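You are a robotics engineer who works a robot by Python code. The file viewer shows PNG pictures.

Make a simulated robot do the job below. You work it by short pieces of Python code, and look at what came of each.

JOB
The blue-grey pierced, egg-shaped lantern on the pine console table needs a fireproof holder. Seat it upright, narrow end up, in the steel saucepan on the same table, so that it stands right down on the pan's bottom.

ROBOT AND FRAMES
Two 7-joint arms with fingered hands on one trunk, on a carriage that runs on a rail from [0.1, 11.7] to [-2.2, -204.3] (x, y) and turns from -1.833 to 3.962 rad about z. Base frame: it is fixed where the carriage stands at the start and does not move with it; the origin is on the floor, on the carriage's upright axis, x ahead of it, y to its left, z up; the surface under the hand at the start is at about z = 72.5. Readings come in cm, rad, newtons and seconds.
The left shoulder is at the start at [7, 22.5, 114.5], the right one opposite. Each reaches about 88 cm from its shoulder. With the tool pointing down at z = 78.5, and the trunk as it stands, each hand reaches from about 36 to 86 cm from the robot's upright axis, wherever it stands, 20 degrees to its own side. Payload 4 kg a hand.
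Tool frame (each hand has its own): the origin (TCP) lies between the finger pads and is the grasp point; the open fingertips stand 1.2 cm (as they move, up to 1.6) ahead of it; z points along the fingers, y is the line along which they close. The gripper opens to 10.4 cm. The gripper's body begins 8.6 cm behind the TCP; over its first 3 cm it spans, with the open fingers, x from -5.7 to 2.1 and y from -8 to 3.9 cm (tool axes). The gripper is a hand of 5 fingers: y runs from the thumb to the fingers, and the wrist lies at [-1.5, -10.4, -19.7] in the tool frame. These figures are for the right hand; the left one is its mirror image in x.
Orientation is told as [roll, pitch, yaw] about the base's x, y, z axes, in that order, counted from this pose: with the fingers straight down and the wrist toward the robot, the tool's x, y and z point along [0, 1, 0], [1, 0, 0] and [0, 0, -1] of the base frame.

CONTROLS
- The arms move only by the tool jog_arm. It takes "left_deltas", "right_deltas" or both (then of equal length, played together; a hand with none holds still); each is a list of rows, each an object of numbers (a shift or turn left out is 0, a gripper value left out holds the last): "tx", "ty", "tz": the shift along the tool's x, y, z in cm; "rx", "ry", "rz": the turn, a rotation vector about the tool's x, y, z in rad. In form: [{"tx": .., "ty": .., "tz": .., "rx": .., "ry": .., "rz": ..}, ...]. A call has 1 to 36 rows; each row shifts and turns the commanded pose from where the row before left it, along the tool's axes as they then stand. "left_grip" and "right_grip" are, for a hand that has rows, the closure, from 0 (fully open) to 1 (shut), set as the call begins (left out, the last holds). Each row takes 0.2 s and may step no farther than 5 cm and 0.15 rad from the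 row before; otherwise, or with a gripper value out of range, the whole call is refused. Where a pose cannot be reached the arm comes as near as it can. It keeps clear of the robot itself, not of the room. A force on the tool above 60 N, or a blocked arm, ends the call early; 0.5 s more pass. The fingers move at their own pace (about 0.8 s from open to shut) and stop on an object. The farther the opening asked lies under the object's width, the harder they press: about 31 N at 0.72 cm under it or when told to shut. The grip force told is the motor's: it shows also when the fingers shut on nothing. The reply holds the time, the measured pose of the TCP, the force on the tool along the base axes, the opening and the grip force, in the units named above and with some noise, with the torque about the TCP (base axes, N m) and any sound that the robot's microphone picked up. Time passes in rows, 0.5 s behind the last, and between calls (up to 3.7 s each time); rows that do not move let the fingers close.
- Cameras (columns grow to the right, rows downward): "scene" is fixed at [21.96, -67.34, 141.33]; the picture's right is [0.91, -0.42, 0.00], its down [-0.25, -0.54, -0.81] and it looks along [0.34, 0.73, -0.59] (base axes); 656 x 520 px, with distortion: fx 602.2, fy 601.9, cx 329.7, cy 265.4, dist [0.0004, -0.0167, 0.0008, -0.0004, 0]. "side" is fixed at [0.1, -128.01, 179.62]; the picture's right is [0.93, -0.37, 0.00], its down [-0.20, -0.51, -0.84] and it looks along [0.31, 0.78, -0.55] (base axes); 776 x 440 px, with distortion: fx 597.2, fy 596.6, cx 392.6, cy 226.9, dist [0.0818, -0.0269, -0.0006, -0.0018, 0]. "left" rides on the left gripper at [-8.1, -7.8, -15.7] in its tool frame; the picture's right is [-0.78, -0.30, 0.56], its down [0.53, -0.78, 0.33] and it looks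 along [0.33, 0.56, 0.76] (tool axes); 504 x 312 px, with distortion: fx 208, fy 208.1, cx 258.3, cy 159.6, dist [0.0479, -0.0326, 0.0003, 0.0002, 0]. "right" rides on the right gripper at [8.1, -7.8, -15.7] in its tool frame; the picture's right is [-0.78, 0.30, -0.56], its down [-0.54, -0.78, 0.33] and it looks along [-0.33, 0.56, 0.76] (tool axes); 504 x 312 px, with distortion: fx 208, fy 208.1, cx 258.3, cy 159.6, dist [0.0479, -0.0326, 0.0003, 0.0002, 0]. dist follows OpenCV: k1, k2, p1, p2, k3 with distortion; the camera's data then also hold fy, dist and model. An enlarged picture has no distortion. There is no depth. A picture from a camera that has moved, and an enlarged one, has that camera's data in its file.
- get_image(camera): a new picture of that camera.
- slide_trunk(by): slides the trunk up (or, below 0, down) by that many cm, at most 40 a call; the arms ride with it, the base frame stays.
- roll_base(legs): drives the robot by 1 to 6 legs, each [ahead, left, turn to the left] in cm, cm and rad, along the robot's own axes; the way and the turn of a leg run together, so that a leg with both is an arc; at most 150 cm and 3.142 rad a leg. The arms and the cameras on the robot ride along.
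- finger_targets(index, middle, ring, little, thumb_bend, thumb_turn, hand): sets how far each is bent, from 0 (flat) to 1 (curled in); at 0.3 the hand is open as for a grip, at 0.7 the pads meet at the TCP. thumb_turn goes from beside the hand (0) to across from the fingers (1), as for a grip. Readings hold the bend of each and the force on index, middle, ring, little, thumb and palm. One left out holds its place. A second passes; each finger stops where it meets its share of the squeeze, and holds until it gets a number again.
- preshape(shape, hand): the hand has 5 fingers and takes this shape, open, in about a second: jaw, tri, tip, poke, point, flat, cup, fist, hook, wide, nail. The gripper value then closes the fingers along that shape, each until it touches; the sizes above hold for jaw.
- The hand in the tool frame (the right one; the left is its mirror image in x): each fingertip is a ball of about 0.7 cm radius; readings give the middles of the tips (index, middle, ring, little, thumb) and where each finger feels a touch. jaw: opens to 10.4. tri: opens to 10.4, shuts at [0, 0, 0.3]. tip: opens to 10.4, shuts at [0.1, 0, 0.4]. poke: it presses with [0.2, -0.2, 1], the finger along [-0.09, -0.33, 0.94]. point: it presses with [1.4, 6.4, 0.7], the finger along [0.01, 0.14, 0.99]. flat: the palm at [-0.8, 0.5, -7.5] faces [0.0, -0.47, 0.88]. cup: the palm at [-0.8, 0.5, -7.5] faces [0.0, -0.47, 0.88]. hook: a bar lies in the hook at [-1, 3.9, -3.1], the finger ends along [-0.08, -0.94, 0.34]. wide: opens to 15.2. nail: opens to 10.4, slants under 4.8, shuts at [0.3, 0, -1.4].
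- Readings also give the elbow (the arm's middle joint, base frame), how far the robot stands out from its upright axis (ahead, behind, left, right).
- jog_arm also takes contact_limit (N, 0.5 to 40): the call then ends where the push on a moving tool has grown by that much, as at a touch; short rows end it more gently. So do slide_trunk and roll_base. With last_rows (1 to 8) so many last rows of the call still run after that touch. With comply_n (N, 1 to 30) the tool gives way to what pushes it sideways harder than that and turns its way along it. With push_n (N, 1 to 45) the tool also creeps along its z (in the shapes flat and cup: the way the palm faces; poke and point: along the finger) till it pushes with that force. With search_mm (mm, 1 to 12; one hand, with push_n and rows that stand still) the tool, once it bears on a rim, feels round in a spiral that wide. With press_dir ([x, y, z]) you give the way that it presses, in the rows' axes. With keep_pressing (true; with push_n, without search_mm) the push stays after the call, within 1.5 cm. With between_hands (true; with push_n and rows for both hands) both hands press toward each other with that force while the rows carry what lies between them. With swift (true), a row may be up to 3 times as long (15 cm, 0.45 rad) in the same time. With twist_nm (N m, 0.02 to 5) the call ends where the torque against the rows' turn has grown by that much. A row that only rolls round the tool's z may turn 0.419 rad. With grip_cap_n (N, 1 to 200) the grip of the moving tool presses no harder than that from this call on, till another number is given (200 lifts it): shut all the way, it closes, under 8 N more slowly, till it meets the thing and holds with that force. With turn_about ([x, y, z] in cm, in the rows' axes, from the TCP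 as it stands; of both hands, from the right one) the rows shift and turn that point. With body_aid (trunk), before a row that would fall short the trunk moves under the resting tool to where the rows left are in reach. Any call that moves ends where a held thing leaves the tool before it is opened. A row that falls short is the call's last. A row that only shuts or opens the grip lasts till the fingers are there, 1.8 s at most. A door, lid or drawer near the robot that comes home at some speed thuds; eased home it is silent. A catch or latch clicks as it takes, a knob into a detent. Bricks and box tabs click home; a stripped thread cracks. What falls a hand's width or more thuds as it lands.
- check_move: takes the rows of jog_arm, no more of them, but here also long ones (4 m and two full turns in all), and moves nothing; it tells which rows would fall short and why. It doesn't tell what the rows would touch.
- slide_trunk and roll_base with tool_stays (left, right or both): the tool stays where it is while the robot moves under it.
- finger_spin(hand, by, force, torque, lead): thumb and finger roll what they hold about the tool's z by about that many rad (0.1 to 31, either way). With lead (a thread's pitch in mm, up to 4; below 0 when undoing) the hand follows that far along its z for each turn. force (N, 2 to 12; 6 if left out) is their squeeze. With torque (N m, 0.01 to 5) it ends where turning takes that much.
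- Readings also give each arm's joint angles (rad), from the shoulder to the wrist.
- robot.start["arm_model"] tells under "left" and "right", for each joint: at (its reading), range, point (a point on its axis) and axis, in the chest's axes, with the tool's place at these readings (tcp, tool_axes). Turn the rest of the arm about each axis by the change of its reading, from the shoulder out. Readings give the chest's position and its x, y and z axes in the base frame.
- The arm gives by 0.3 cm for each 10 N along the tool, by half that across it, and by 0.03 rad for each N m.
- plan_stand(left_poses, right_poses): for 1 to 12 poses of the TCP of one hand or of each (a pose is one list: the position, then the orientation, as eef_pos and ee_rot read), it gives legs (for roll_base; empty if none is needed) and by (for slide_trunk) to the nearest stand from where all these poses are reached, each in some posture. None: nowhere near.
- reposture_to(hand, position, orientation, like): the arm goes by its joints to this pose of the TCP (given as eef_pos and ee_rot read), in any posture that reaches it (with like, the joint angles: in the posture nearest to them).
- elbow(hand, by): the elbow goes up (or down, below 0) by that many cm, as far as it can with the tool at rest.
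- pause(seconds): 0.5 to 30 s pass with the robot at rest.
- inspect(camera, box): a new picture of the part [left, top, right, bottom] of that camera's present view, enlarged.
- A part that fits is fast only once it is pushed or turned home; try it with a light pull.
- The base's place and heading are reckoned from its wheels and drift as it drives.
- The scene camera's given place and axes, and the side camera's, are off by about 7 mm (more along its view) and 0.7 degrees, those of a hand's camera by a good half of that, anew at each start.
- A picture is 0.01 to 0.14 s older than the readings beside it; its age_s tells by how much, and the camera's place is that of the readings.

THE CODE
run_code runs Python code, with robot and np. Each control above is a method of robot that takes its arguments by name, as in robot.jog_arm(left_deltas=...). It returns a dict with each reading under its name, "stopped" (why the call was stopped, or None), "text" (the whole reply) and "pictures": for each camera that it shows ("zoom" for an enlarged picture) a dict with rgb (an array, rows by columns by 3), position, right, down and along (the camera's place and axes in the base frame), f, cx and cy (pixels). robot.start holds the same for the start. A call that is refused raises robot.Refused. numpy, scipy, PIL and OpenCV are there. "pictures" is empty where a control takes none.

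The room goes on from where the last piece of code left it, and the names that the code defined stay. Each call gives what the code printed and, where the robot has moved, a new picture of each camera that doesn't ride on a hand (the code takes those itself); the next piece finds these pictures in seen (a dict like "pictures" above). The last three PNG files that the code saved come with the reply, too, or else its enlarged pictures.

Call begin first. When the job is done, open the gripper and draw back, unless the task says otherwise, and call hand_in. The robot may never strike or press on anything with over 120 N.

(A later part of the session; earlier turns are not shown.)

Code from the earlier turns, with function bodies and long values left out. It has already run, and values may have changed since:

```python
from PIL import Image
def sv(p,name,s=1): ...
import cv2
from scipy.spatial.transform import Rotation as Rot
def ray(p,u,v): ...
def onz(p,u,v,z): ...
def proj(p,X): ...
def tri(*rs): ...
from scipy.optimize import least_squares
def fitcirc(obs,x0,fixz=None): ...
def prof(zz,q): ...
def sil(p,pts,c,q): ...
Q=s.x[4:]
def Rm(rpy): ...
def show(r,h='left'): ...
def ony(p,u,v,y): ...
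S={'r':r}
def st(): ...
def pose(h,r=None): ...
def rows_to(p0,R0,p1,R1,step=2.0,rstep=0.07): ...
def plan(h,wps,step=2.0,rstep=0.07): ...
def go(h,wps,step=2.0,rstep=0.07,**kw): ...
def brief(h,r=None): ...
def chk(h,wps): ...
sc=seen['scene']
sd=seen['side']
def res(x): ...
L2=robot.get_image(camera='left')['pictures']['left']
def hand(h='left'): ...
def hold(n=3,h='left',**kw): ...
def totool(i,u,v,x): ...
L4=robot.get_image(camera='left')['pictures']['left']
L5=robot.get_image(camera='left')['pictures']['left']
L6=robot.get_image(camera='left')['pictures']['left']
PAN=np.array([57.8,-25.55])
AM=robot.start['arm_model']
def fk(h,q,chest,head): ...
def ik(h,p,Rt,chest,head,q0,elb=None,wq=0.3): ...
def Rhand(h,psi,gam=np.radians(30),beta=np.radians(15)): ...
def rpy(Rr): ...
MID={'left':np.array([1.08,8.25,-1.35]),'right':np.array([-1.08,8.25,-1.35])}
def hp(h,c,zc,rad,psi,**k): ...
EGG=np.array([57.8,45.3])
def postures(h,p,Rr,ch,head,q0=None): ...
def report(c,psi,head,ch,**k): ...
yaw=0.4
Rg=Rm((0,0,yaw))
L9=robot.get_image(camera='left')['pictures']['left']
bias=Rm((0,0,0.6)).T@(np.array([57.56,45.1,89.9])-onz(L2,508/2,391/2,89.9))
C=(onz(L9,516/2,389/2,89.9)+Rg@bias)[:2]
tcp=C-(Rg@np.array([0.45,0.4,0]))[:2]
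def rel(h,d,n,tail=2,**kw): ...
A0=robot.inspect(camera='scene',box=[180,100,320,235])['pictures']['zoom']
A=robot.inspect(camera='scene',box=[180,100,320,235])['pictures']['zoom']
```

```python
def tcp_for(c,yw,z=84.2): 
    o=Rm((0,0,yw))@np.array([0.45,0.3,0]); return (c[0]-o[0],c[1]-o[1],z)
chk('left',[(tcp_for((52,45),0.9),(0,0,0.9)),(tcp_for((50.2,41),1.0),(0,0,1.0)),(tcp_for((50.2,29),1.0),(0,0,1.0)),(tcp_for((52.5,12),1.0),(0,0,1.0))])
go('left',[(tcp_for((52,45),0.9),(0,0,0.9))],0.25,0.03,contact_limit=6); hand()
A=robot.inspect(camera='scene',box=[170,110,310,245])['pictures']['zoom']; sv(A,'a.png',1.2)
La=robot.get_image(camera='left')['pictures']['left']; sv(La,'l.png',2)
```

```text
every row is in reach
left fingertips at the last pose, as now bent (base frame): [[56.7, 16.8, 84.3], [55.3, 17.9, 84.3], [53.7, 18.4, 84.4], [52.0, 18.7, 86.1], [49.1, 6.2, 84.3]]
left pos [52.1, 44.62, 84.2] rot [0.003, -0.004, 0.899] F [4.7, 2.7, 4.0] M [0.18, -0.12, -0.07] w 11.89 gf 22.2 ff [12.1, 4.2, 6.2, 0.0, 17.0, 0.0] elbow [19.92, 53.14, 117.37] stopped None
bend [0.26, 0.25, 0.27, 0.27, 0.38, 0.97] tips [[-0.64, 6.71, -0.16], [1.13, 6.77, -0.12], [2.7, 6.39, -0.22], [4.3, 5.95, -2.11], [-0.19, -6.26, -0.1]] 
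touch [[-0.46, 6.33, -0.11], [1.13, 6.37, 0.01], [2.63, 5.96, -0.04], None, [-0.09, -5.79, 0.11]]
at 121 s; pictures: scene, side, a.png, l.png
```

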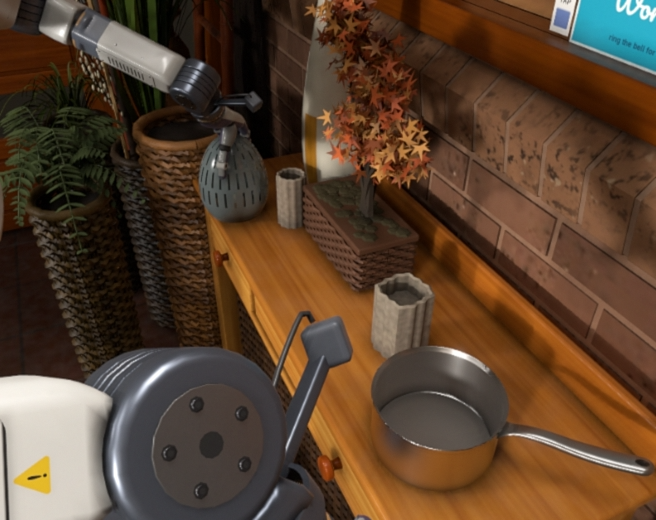

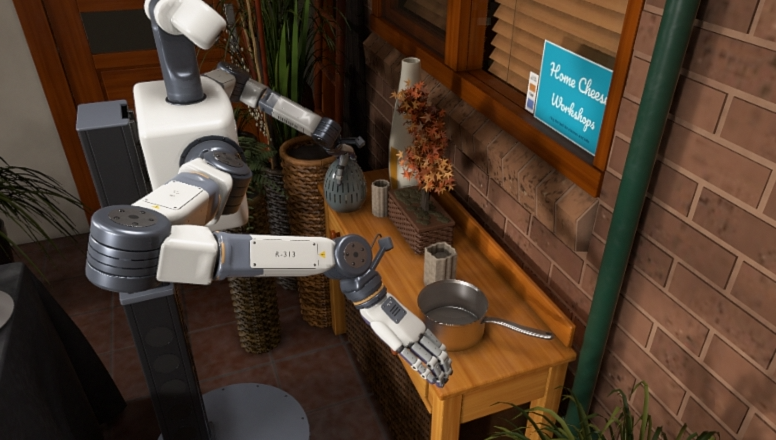

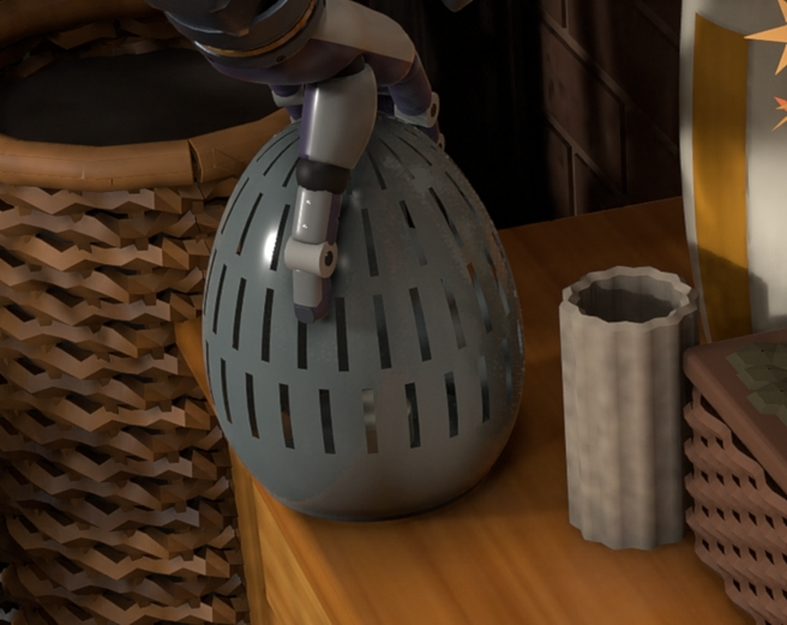

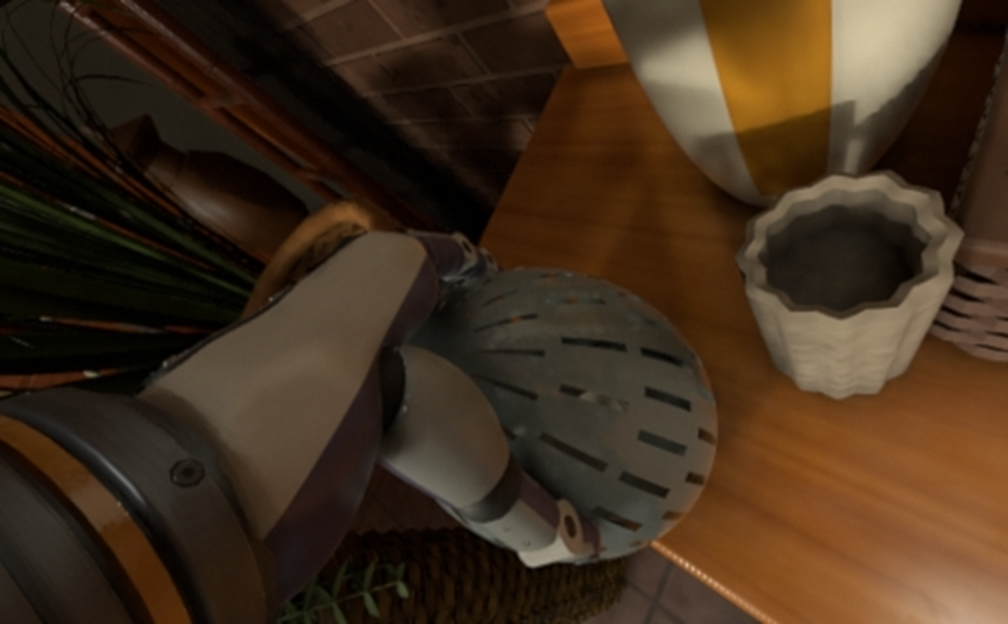

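```python
rel('left',(0.1,0.05,0.25),2,4); hand()
def egg_fit(P,pts,c0):
    s=least_squares(lambda c: sil(P,pts,c,Q),c0); return s.x.round(2),np.round(s.fun,2)
def overlay(P,c,dz=0,name='o.png',s=1.2,extra=None):
    im=cv2.resize(np.ascontiguousarray(P['rgb']).astype(np.uint8),None,fx=s,fy=s,interpolation=cv2.INTER_CUBIC)
    th=np.linspace(0,2*np.pi,90); pts=[]
    for zz in np.r_[np.linspace(72.5,89,40),89.5,89.8]:
        rr=prof(np.array([zz]),Q)[0]; pts.append(np.stack([c[0]+rr*np.cos(th),c[1]+rr*np.sin(th),0*th+zz+dz],1))
    uv=(proj(P,np.concatenate(pts))+0.5)*s-0.5
    hull=cv2.convexHull(uv.astype(np.float32)).astype(np.int32)
    cv2.polylines(im,[hull],True,(0,255,0),1)
    if extra is not None:
        for u,v in (proj(P,extra)+0.5)*s-0.5: cv2.circle(im,(int(u),int(v)),2,(255,0,0),-1)
    Image.fromarray(im).save(name)
SO=np.array([56.73,45.72])-np.array([57.56,45.1])
def eggc():
    T,Rl=pose('left'); return (T+Rl@np.array([0.45,0.3,0]))[:2]
def look():
    c=eggc(); u,v=proj(sc,[c[0],c[1],81])[0]
    A=robot.inspect(camera='scene',box=[int(u-70),int(v-75),int(u+90),int(v+65)])['pictures']['zoom']; overlay(A,c+SO,name='a.png',s=1.4); print('egg',c.round(2))
    La=robot.get_image(camera='left')['pictures']['left']; sv(La,'l.png',2); return A,La
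zc=pose('left')[0][2]
go('left',[(tcp_for((50.5,41.5),1.0,zc),(0,0,1.0))],0.25,0.03,contact_limit=6); hand()
A,La=look()
```

```text
left pos [52.06, 44.61, 84.24] rot [0.003, 0.001, 0.899] F [1.8, 0.8, 2.0] M [0.15, -0.12, -0.08] w 11.85 gf 22.1 ff [11.5, 3.9, 6.0, 0.0, 16.9, 0.0] elbow [19.92, 53.14, 117.37] stopped None
bend [0.26, 0.25, 0.27, 0.27, 0.38, 0.97] tips [[-0.64, 6.71, -0.16], [1.13, 6.77, -0.12], [2.7, 6.39, -0.22], [4.3, 5.95, -2.11], [-0.19, -6.26, -0.1]] 
touch [[-0.53, 6.31, -0.14], [1.01, 6.43, -0.04], [2.58, 5.99, -0.14], None, [-0.01, -5.78, 0.09]]
left pos [50.75, 40.99, 84.56] rot [-0.002, -0.001, 1.001] F [-0.3, 3.4, 3.1] M [0.02, 0.03, -0.06] w 11.85 gf 22.2 ff [11.3, 3.9, 6.5, 0.0, 18.1, 0.0] elbow [21.22, 52.3, 116.57] stopped None
bend [0.27, 0.26, 0.28, 0.29, 0.38, 0.97] tips [[-0.58, 6.62, -0.17], [1.14, 6.7, -0.19], [2.78, 6.35, -0.22], [4.21, 5.86, -1.98], [-0.04, -6.28, -0.01]] 
touch [[-0.56, 6.22, 0.04], [1.14, 6.28, 0.08], [2.65, 5.97, 0.04], None, [-0.05, -5.82, -0.01]]
egg [50.53 41.49]
at 126 s; pictures: scene, side, a.png, l.png
```

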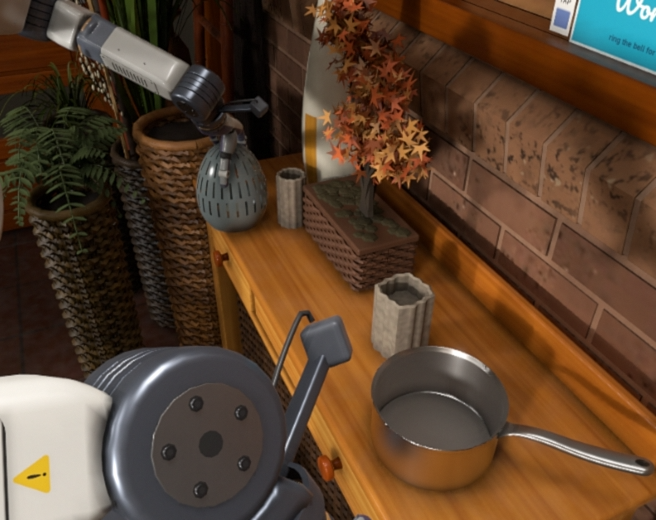

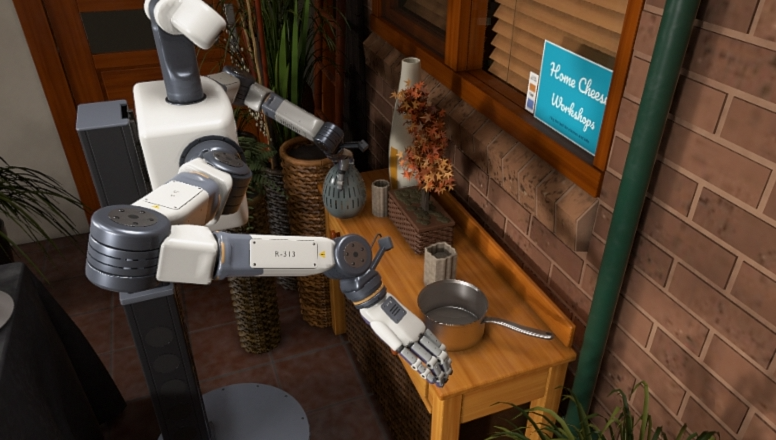

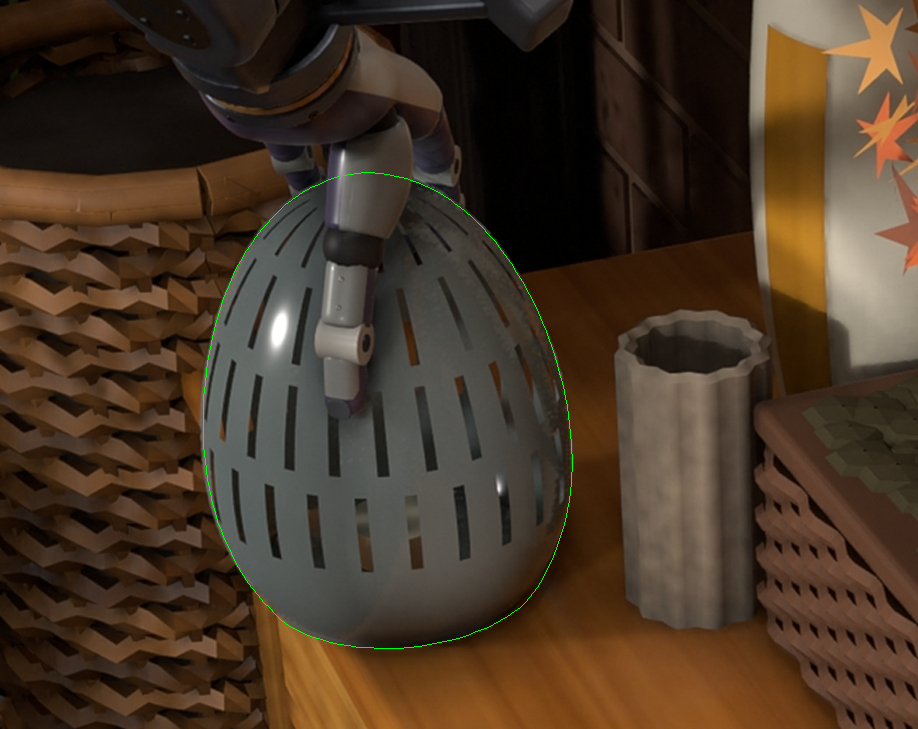

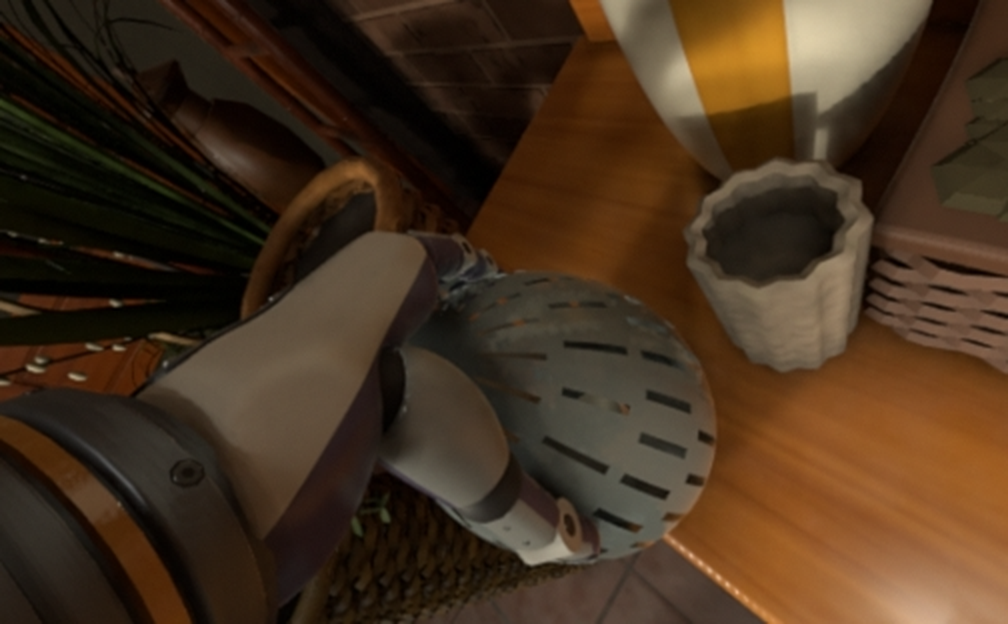

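```python
e=np.array([(520,272),(580,277),(640,305),(690,355),(715,415),(708,480),(675,528),(630,552)])/2
print(egg_fit(La,e,[50.5,41.5]))
vr=np.array([(686,235),(700,195),(745,170),(778,159),(820,163),(860,180),(874,222),(846,263),(810,280),(765,290),(725,286),(697,267)])/2
print(fitcirc([(La,vr)],[61,35,84,3],83.8))
print([onz(La,u/2,v/2,72.5).round(2) for u,v in [(670,538),(770,620),(790,370)]])
```

```text
(array([50.85, 41.9 ]), array([ 0.03,  0.03, -0.06, -0.09,  0.04,  0.07,  0.04, -0.09]))
(array([61.89, 35.8 , 84.  ,  2.91]), np.float64(0.21))
[array([47.46, 35.65, 72.5 ]), array([47.32, 30.15, 72.5 ]), array([59.21, 34.51, 72.5 ])]
at 126 s; pictures: none, as the robot has not moved
```

```python
rel('left',(0,0,0.1),1,1)
rel('left',(0,-6,0),20,2,contact_limit=5); hand()
A,La=look()
```

```text
left pos [50.75, 40.99, 84.56] rot [-0.002, 0.001, 1.001] F [0.1, 2.9, 2.6] M [-0.02, 0.03, -0.04] w 11.84 gf 22.3 ff [11.4, 3.9, 6.5, 0.0, 18.2, 0.0] elbow [21.22, 52.3, 116.57] stopped None
left pos [50.65, 35.14, 84.77] rot [0.0, 0.003, 1.002] F [-1.0, 2.9, 3.7] M [0.19, -0.06, 0.03] w 11.69 gf 22.4 ff [10.0, 4.0, 6.4, 0.1, 16.4, 0.0] elbow [24.2, 50.32, 115.16] stopped None
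bend [0.27, 0.26, 0.28, 0.3, 0.38, 0.97] tips [[-0.42, 6.45, -0.21], [1.22, 6.79, -0.1], [2.78, 6.27, -0.11], [4.27, 5.71, -1.85], [-0.02, -6.21, 0.0]] 
touch [[-0.41, 6.07, -0.04], [1.07, 6.2, -0.07], [2.69, 5.88, 0.04], None, [0.06, -5.81, 0.2]]
egg [50.43 35.64]
at 131 s; pictures: scene, side, a.png, l.png
```

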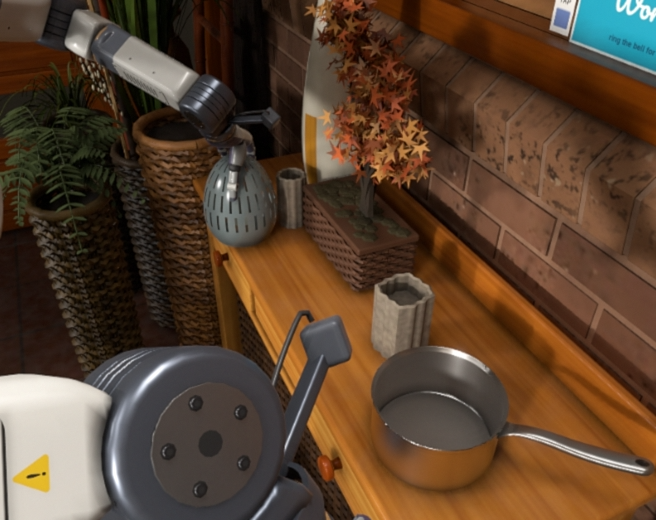

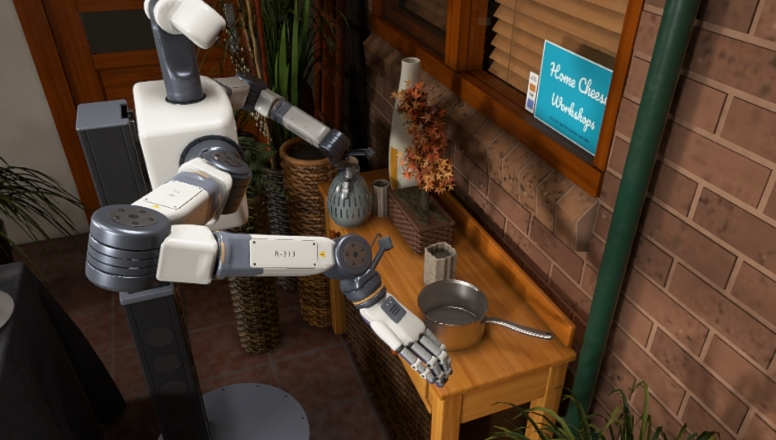

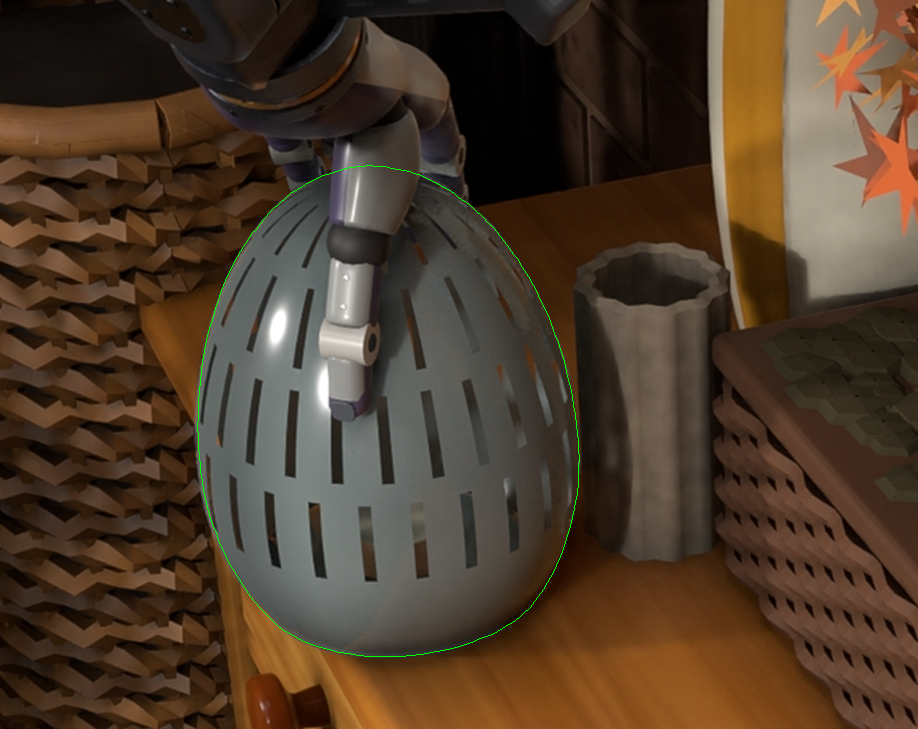

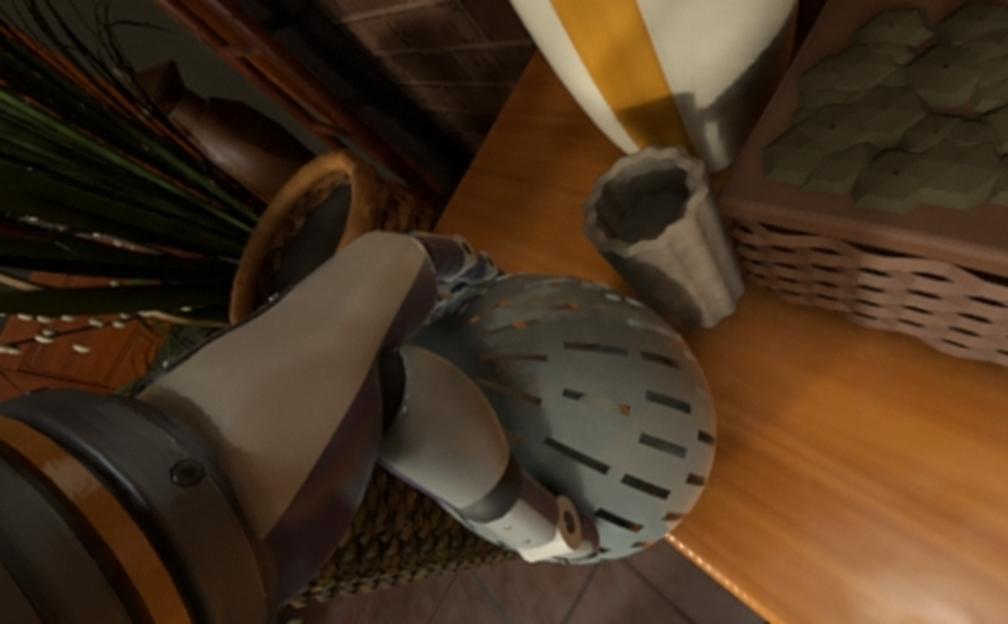

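```python
rel('left',(0.3,-5.5,0.05),18,2,contact_limit=5); hand()
zc=pose('left')[0][2]
go('left',[(tcp_for((52.6,22),0.8,zc),(0,0,0.8))],0.3,0.03,contact_limit=5); hand()
A,La=look()
```

```text
left pos [50.97, 29.53, 84.68] rot [0.0, 0.003, 1.002] F [-0.4, 2.9, 6.3] M [0.1, -0.04, -0.03] w 11.62 gf 21.9 ff [11.2, 4.2, 6.5, 0.1, 17.6, 0.0] elbow [27.04, 47.55, 113.18] stopped None
bend [0.28, 0.26, 0.28, 0.31, 0.38, 0.97] tips [[-0.47, 6.53, -0.01], [1.22, 6.79, -0.1], [2.78, 6.27, -0.11], [4.32, 5.57, -1.89], [-0.02, -6.21, 0.0]] 
touch [[-0.44, 6.09, 0.08], [1.22, 6.16, 0.08], [2.64, 5.93, 0.06], None, [0.03, -5.7, 0.26]]
left pos [51.71, 25.73, 84.9] rot [0.004, -0.003, 0.901] F [1.6, 0.6, 1.4] M [-0.01, -0.05, -0.13] w 11.37 gf 22.2 ff [10.2, 2.8, 4.8, 0.1, 17.6, 0.1] elbow [29.37, 45.44, 112.52] stopped stopped in row 15 (left hand): the force on the tool changed by as much as was asked; the commanded pose now lies on the row's line, as far along as the tool got
bend [0.28, 0.27, 0.29, 0.29, 0.38, 0.97] tips [[-0.59, 6.34, -0.02], [1.09, 6.58, 0.07], [2.7, 6.09, -0.11], [4.28, 5.76, -2.01], [-0.12, -6.26, 0.05]] 
touch [[-0.59, 6.02, 0.15], [1.05, 6.15, 0.19], [2.68, 5.75, 0.09], None, [-0.02, -5.78, 0.2]]
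egg [51.54 26.24]
at 139 s; pictures: scene, side, a.png, l.png
```

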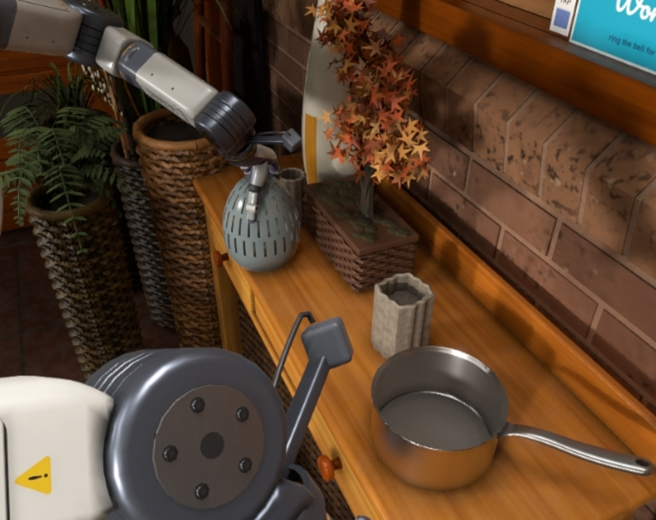

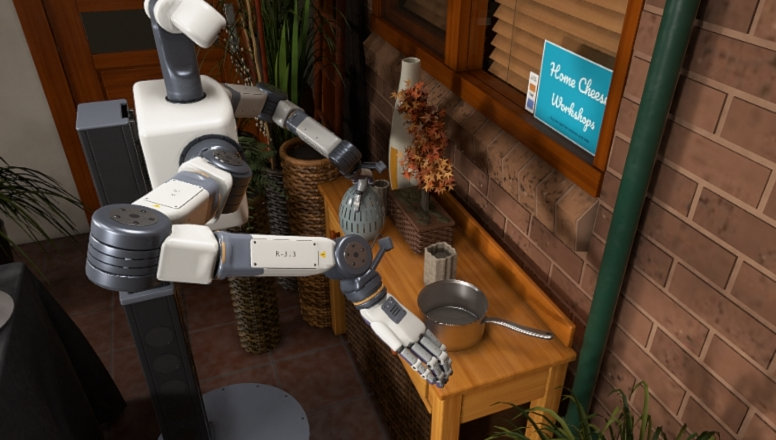

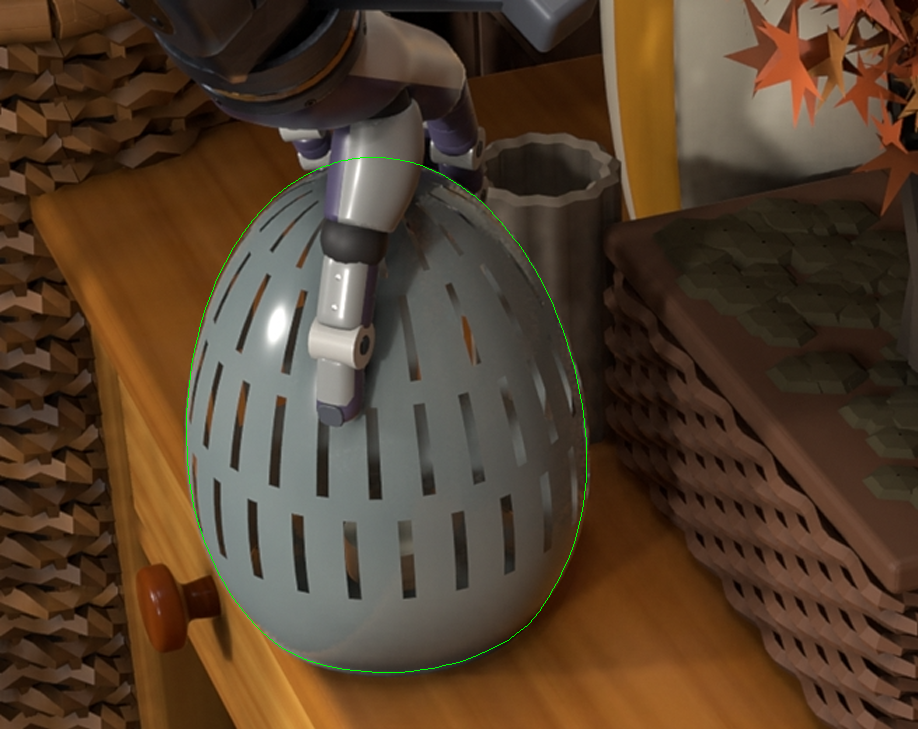

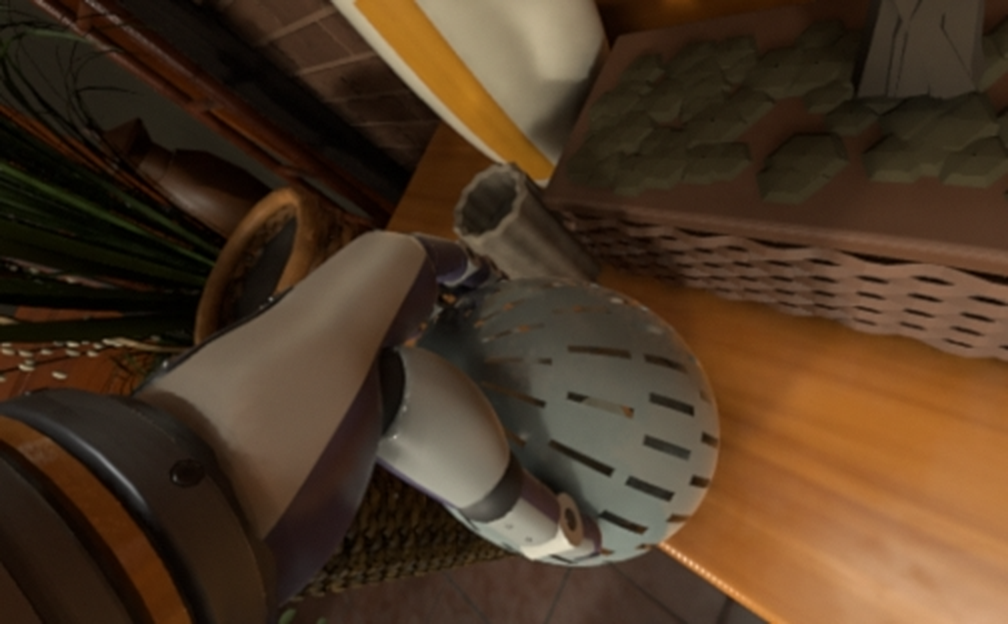

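```python
go('left',[(tcp_for((52.8,20),0.8,84.85),(0,0,0.8)),(tcp_for((52.8,15),0.8,84.85),(0,0,0.8))],0.35,0.03,contact_limit=8); hand()
go('left',[(tcp_for((52.6,7),0.8,84.85),(0,0,0.8))],0.35,0.03,contact_limit=8); hand()
A,La=look()
```

```text
left pos [53.15, 19.25, 85.1] rot [-0.004, -0.009, 0.812] F [1.1, -1.4, 4.7] M [0.02, -0.01, -0.08] w 11.3 gf 22.6 ff [10.4, 2.8, 5.9, 0.0, 18.4, 0.0] elbow [32.43, 41.48, 111.68] stopped stopped in row 22 (left hand): the force on the tool changed by as much as was asked; the commanded pose now lies on the row's line, as far along as the tool got
bend [0.29, 0.27, 0.29, 0.29, 0.37, 0.97] tips [[-0.59, 6.34, -0.02], [1.09, 6.58, 0.07], [2.69, 6.17, -0.02], [4.28, 5.91, -1.94], [-0.11, -6.18, 0.04]] 
touch [[-0.56, 5.91, 0.22], [1.11, 5.99, 0.19], [2.57, 5.7, 0.2], None, [0.0, -5.78, 0.24]]
left pos [52.94, 16.66, 85.1] rot [0.002, -0.004, 0.808] F [-0.3, 0.0, 2.7] M [-0.04, 0.02, -0.07] w 11.4 gf 21.9 ff [9.3, 3.1, 5.7, 0.1, 18.8, 0.0] elbow [32.95, 39.53, 110.64] stopped stopped in row 10 (left hand): the force on the tool changed by as much as was asked; the commanded pose now lies on the row's line, as far along as the tool got
bend [0.29, 0.27, 0.29, 0.29, 0.36, 0.97] tips [[-0.59, 6.14, 0.03], [1.15, 6.34, -0.13], [2.8, 6.11, 0.04], [4.24, 5.82, -2.05], [-0.07, -6.23, 0.06]] 
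touch [[-0.53, 5.81, 0.16], [1.08, 5.95, 0.06], [2.64, 5.7, 0.14], None, [-0.1, -5.71, 0.15]]
egg [52.82 17.19]
at 147 s; pictures: scene, side, a.png, l.png
```

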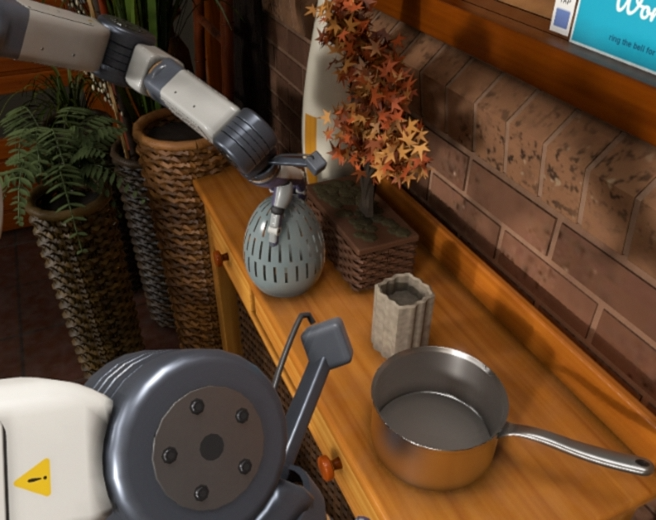

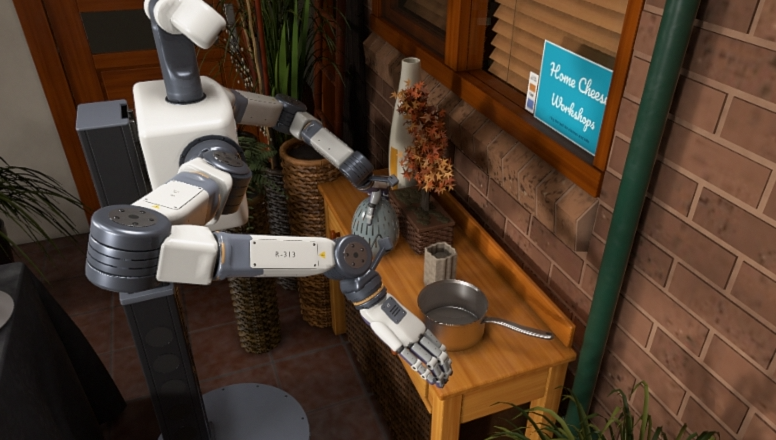

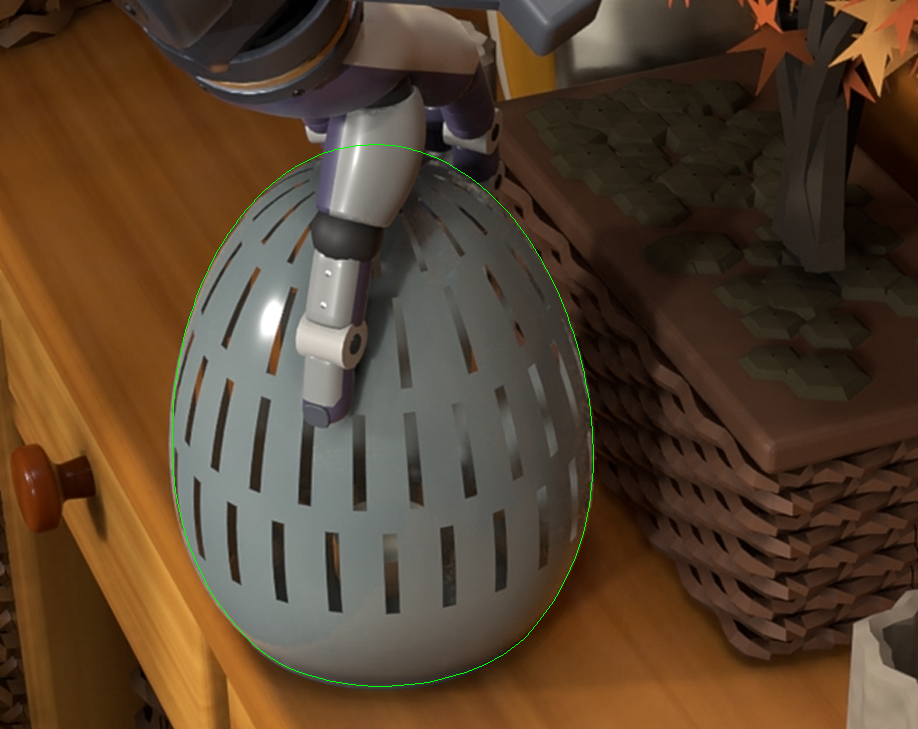

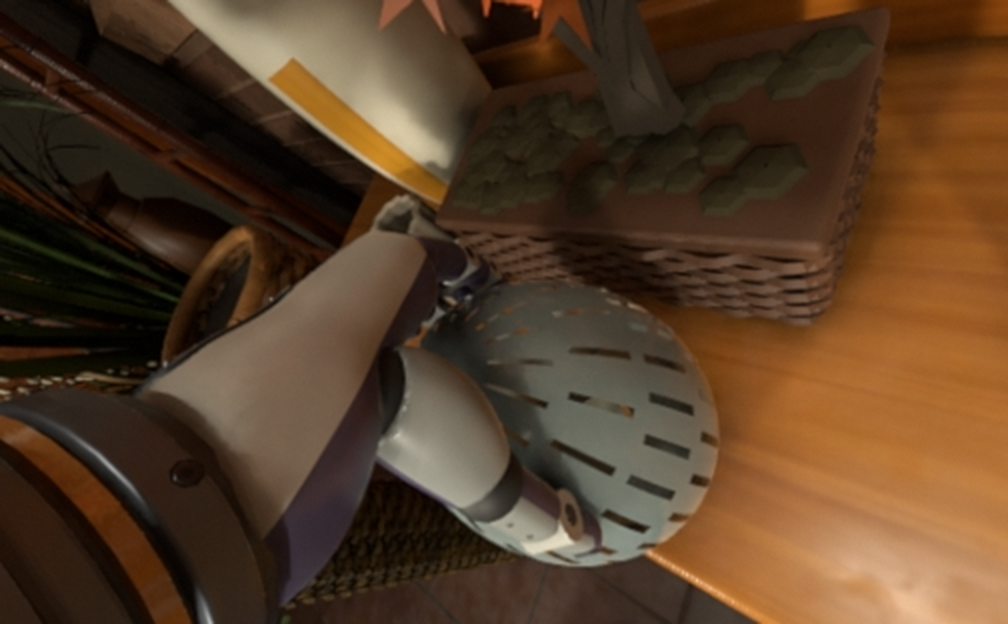

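```python
hold(5,left_grip=0.2); hold(4,left_grip=0.0)
T,Rl=pose('left')
go('left',[((T[0],T[1],90.3),(0,0,0.8))],1.0,0.05)
Lb=robot.get_image(camera='left')['pictures']['left']; sv(Lb,'l.png',2)
go('left',[((50.5,T[1],96),(0,0,0.6)),((45,22,104),(0,0,0.0))],1.5,0.06)
Lc=robot.get_image(camera='left')['pictures']['left']; sv(Lc,'l2.png',2)
for a,b in [((795,115),(465,190)),((755,115),(455,207)),((720,105),(437,177)),((600,75),(330,165))]:
    print(tri(ray(L5,a[0]/2,a[1]/2),ray(L6,b[0]/2,b[1]/2)))
print('top leaf',tri(ray(sc,315,10),ray(sd,397,95),ray(L6,150/2,102/2)))
```

```text
left pos [53.1, 16.68, 85.02] rot [0.001, -0.008, 0.806] F [0.6, 0.1, 0.6] M [-0.03, 0.02, -0.01] w 11.94 gf 0.0 ff [0.1, 0.6, 0.0, 0.1, 0.2, 0.0] elbow [32.95, 39.53, 110.64] stopped None
bend [0.28, 0.27, 0.27, 0.27, 0.14, 0.97] tips [[-0.65, 6.47, -0.13], [1.23, 6.48, -0.13], [2.79, 6.54, -0.24], [4.32, 5.94, -1.96], [-0.13, -6.52, -0.12]] 
touch [None, [1.12, 5.97, 0.06], None, None, None]
left pos [53.09, 16.66, 85.01] rot [0.001, -0.004, 0.807] F [-0.3, 0.3, -0.3] M [-0.02, -0.02, -0.02] w 15.2 gf 0.2 ff [0.0, 0.1, 0.1, 0.0, 0.0, 0.0] elbow [33.4, 39.62, 110.82] stopped None
bend [0.14, 0.16, 0.13, 0.0, 0.0, 1.0] tips [[-0.58, 8.25, -1.44], [1.13, 8.35, -1.37], [2.77, 8.43, -1.73], [4.61, 7.78, -3.75], [0.02, -8.3, -1.49]] 
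touch None
left pos [52.91, 16.68, 90.39] rot [0.001, -0.004, 0.797] F [-0.1, 0.6, 0.5] M [0.01, -0.03, 0.0] w 15.2 gf 0.1 ff [0.0, 0.0, 0.1, 0.0, 0.0, 0.1] elbow [33.81, 40.08, 112.96] stopped None
left pos [45.1, 22.06, 104.14] rot [0.002, 0.001, 0.001] F [0.1, -1.2, -0.5] M [-0.01, -0.03, 0.0] w 15.2 gf 0.1 ff [0.0, 0.0, 0.1, 0.0, 0.0, 0.0] elbow [21.9, 52.85, 121.67] stopped None
(array([ 60.9410088 ,  14.32914444, 100.37505687]), [0.74, 0.74])
(array([61.7728047 , 16.33285488, 99.48774026]), [0.09, 0.09])
(array([64.32456608, 17.84068476, 99.84217393]), [1.03, 1.03])
(array([ 63.33318545,  22.96190562, 106.20352563]), [1.14, 1.14])
top leaf (array([ 62.33498266,  25.30598345, 117.32478505]), [0.4, 0.28, 0.18])
at 155 s; pictures: scene, side, l.png, l2.png
```

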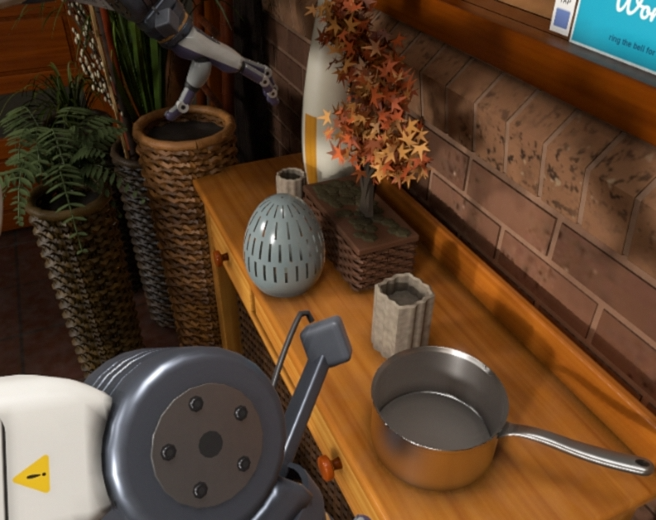

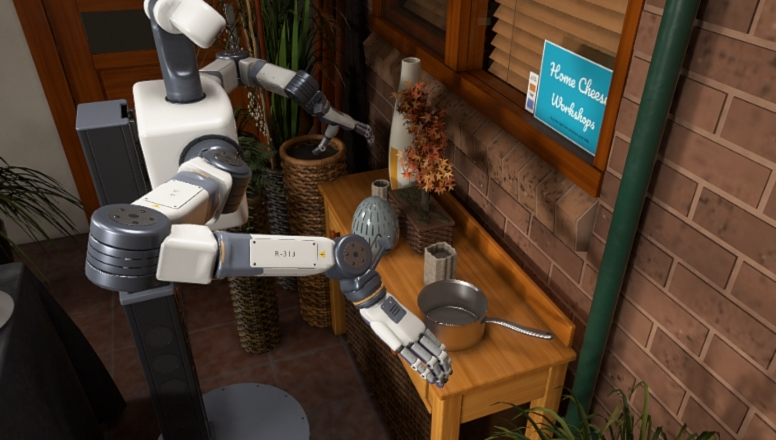

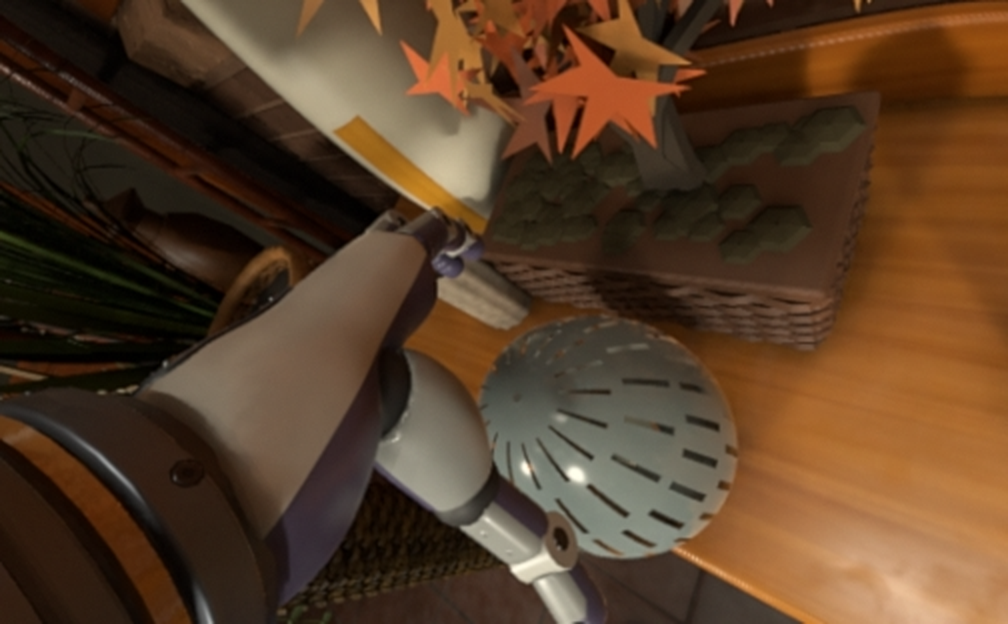

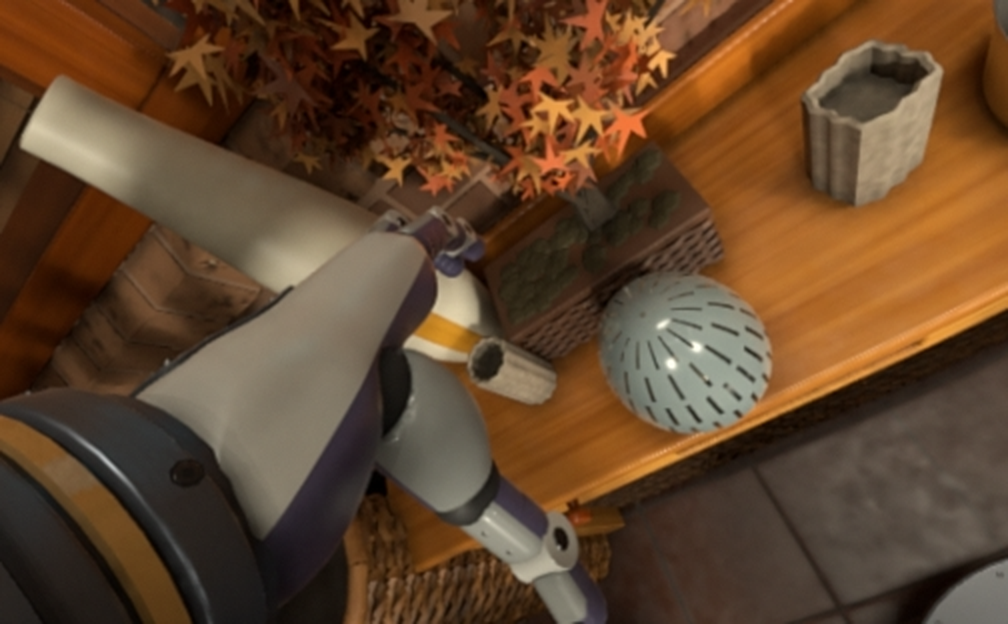

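```python
EGG=(onz(Lb,518/2,398/2,89.9)+Rm((0,0,0.8))@bias)[:2]; print(EGG)
go('left',[((42,24,106),(0,0,0.0))],1.5,0.06)
for tb,tt in ((0.7,0.4),(1.0,0.4),(0.8,0.15)):
    robot.finger_targets(thumb_bend=tb,thumb_turn=tt,hand='left'); S['r']=robot.finger_targets(thumb_bend=tb,thumb_turn=tt,hand='left'); S['r']=robot.pause(seconds=1); hand()
    T,Rl=pose('left'); c2=proj(sd,T+Rl@np.array([0,2,-5]))[0]
    P=robot.inspect(camera='side',box=[int(c2[0]-50),int(c2[1]-35),int(c2[0]+50),int(c2[1]+35)])['pictures']['zoom']; sv(P,'h%d.png'%int(tb*10))
    Rr=Rhand('left',0,beta=np.radians(18)); print((Rr@(np.array(S['r']['left_fingertips'])-MID['left']).T).T.round(1).tolist())
```

```text
[52.59942915 17.0830363 ]
left pos [41.93, 23.96, 105.75] rot [0.0, 0.001, 0.002] F [-0.1, -0.3, 0.2] M [0.0, 0.02, 0.0] w 15.2 gf 0.0 ff [0.1, 0.1, 0.0, 0.1, 0.0, 0.0] elbow [18.4, 54.6, 122.79] stopped None
bend [0.14, 0.16, 0.13, 0.0, 0.74, 0.36] tips [[-0.58, 8.25, -1.44], [1.13, 8.35, -1.37], [2.77, 8.43, -1.73], [4.72, 7.86, -3.77], [-7.13, -0.97, -1.79]] 
touch None
[[1.6, 0.1, 0.6], [-0.0, 0.1, -0.1], [-1.6, 0.4, -0.5], [-3.9, 1.9, 0.3], [5.3, -4.2, 10.3]]
bend [0.14, 0.16, 0.13, 0.0, 1.0, 0.11] tips [[-0.58, 8.25, -1.44], [1.13, 8.35, -1.37], [2.77, 8.43, -1.73], [4.72, 7.86, -3.77], [-3.74, 3.97, -4.67]] 
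touch None
[[1.6, 0.1, 0.6], [-0.0, 0.1, -0.1], [-1.6, 0.4, -0.5], [-3.9, 1.9, 0.3], [2.9, 0.7, 6.6]]
bend [0.14, 0.16, 0.13, 0.0, 0.82, 0.2] tips [[-0.58, 8.25, -1.44], [1.13, 8.35, -1.37], [2.77, 8.43, -1.73], [4.72, 7.86, -3.77], [-7.17, 2.35, -4.19]] 
touch None
[[1.6, 0.1, 0.6], [-0.0, 0.1, -0.1], [-1.6, 0.4, -0.5], [-3.9, 1.9, 0.3], [5.8, -0.5, 8.8]]
at 166 s; pictures: scene, side, h7.png, h10.png, h8.png
```

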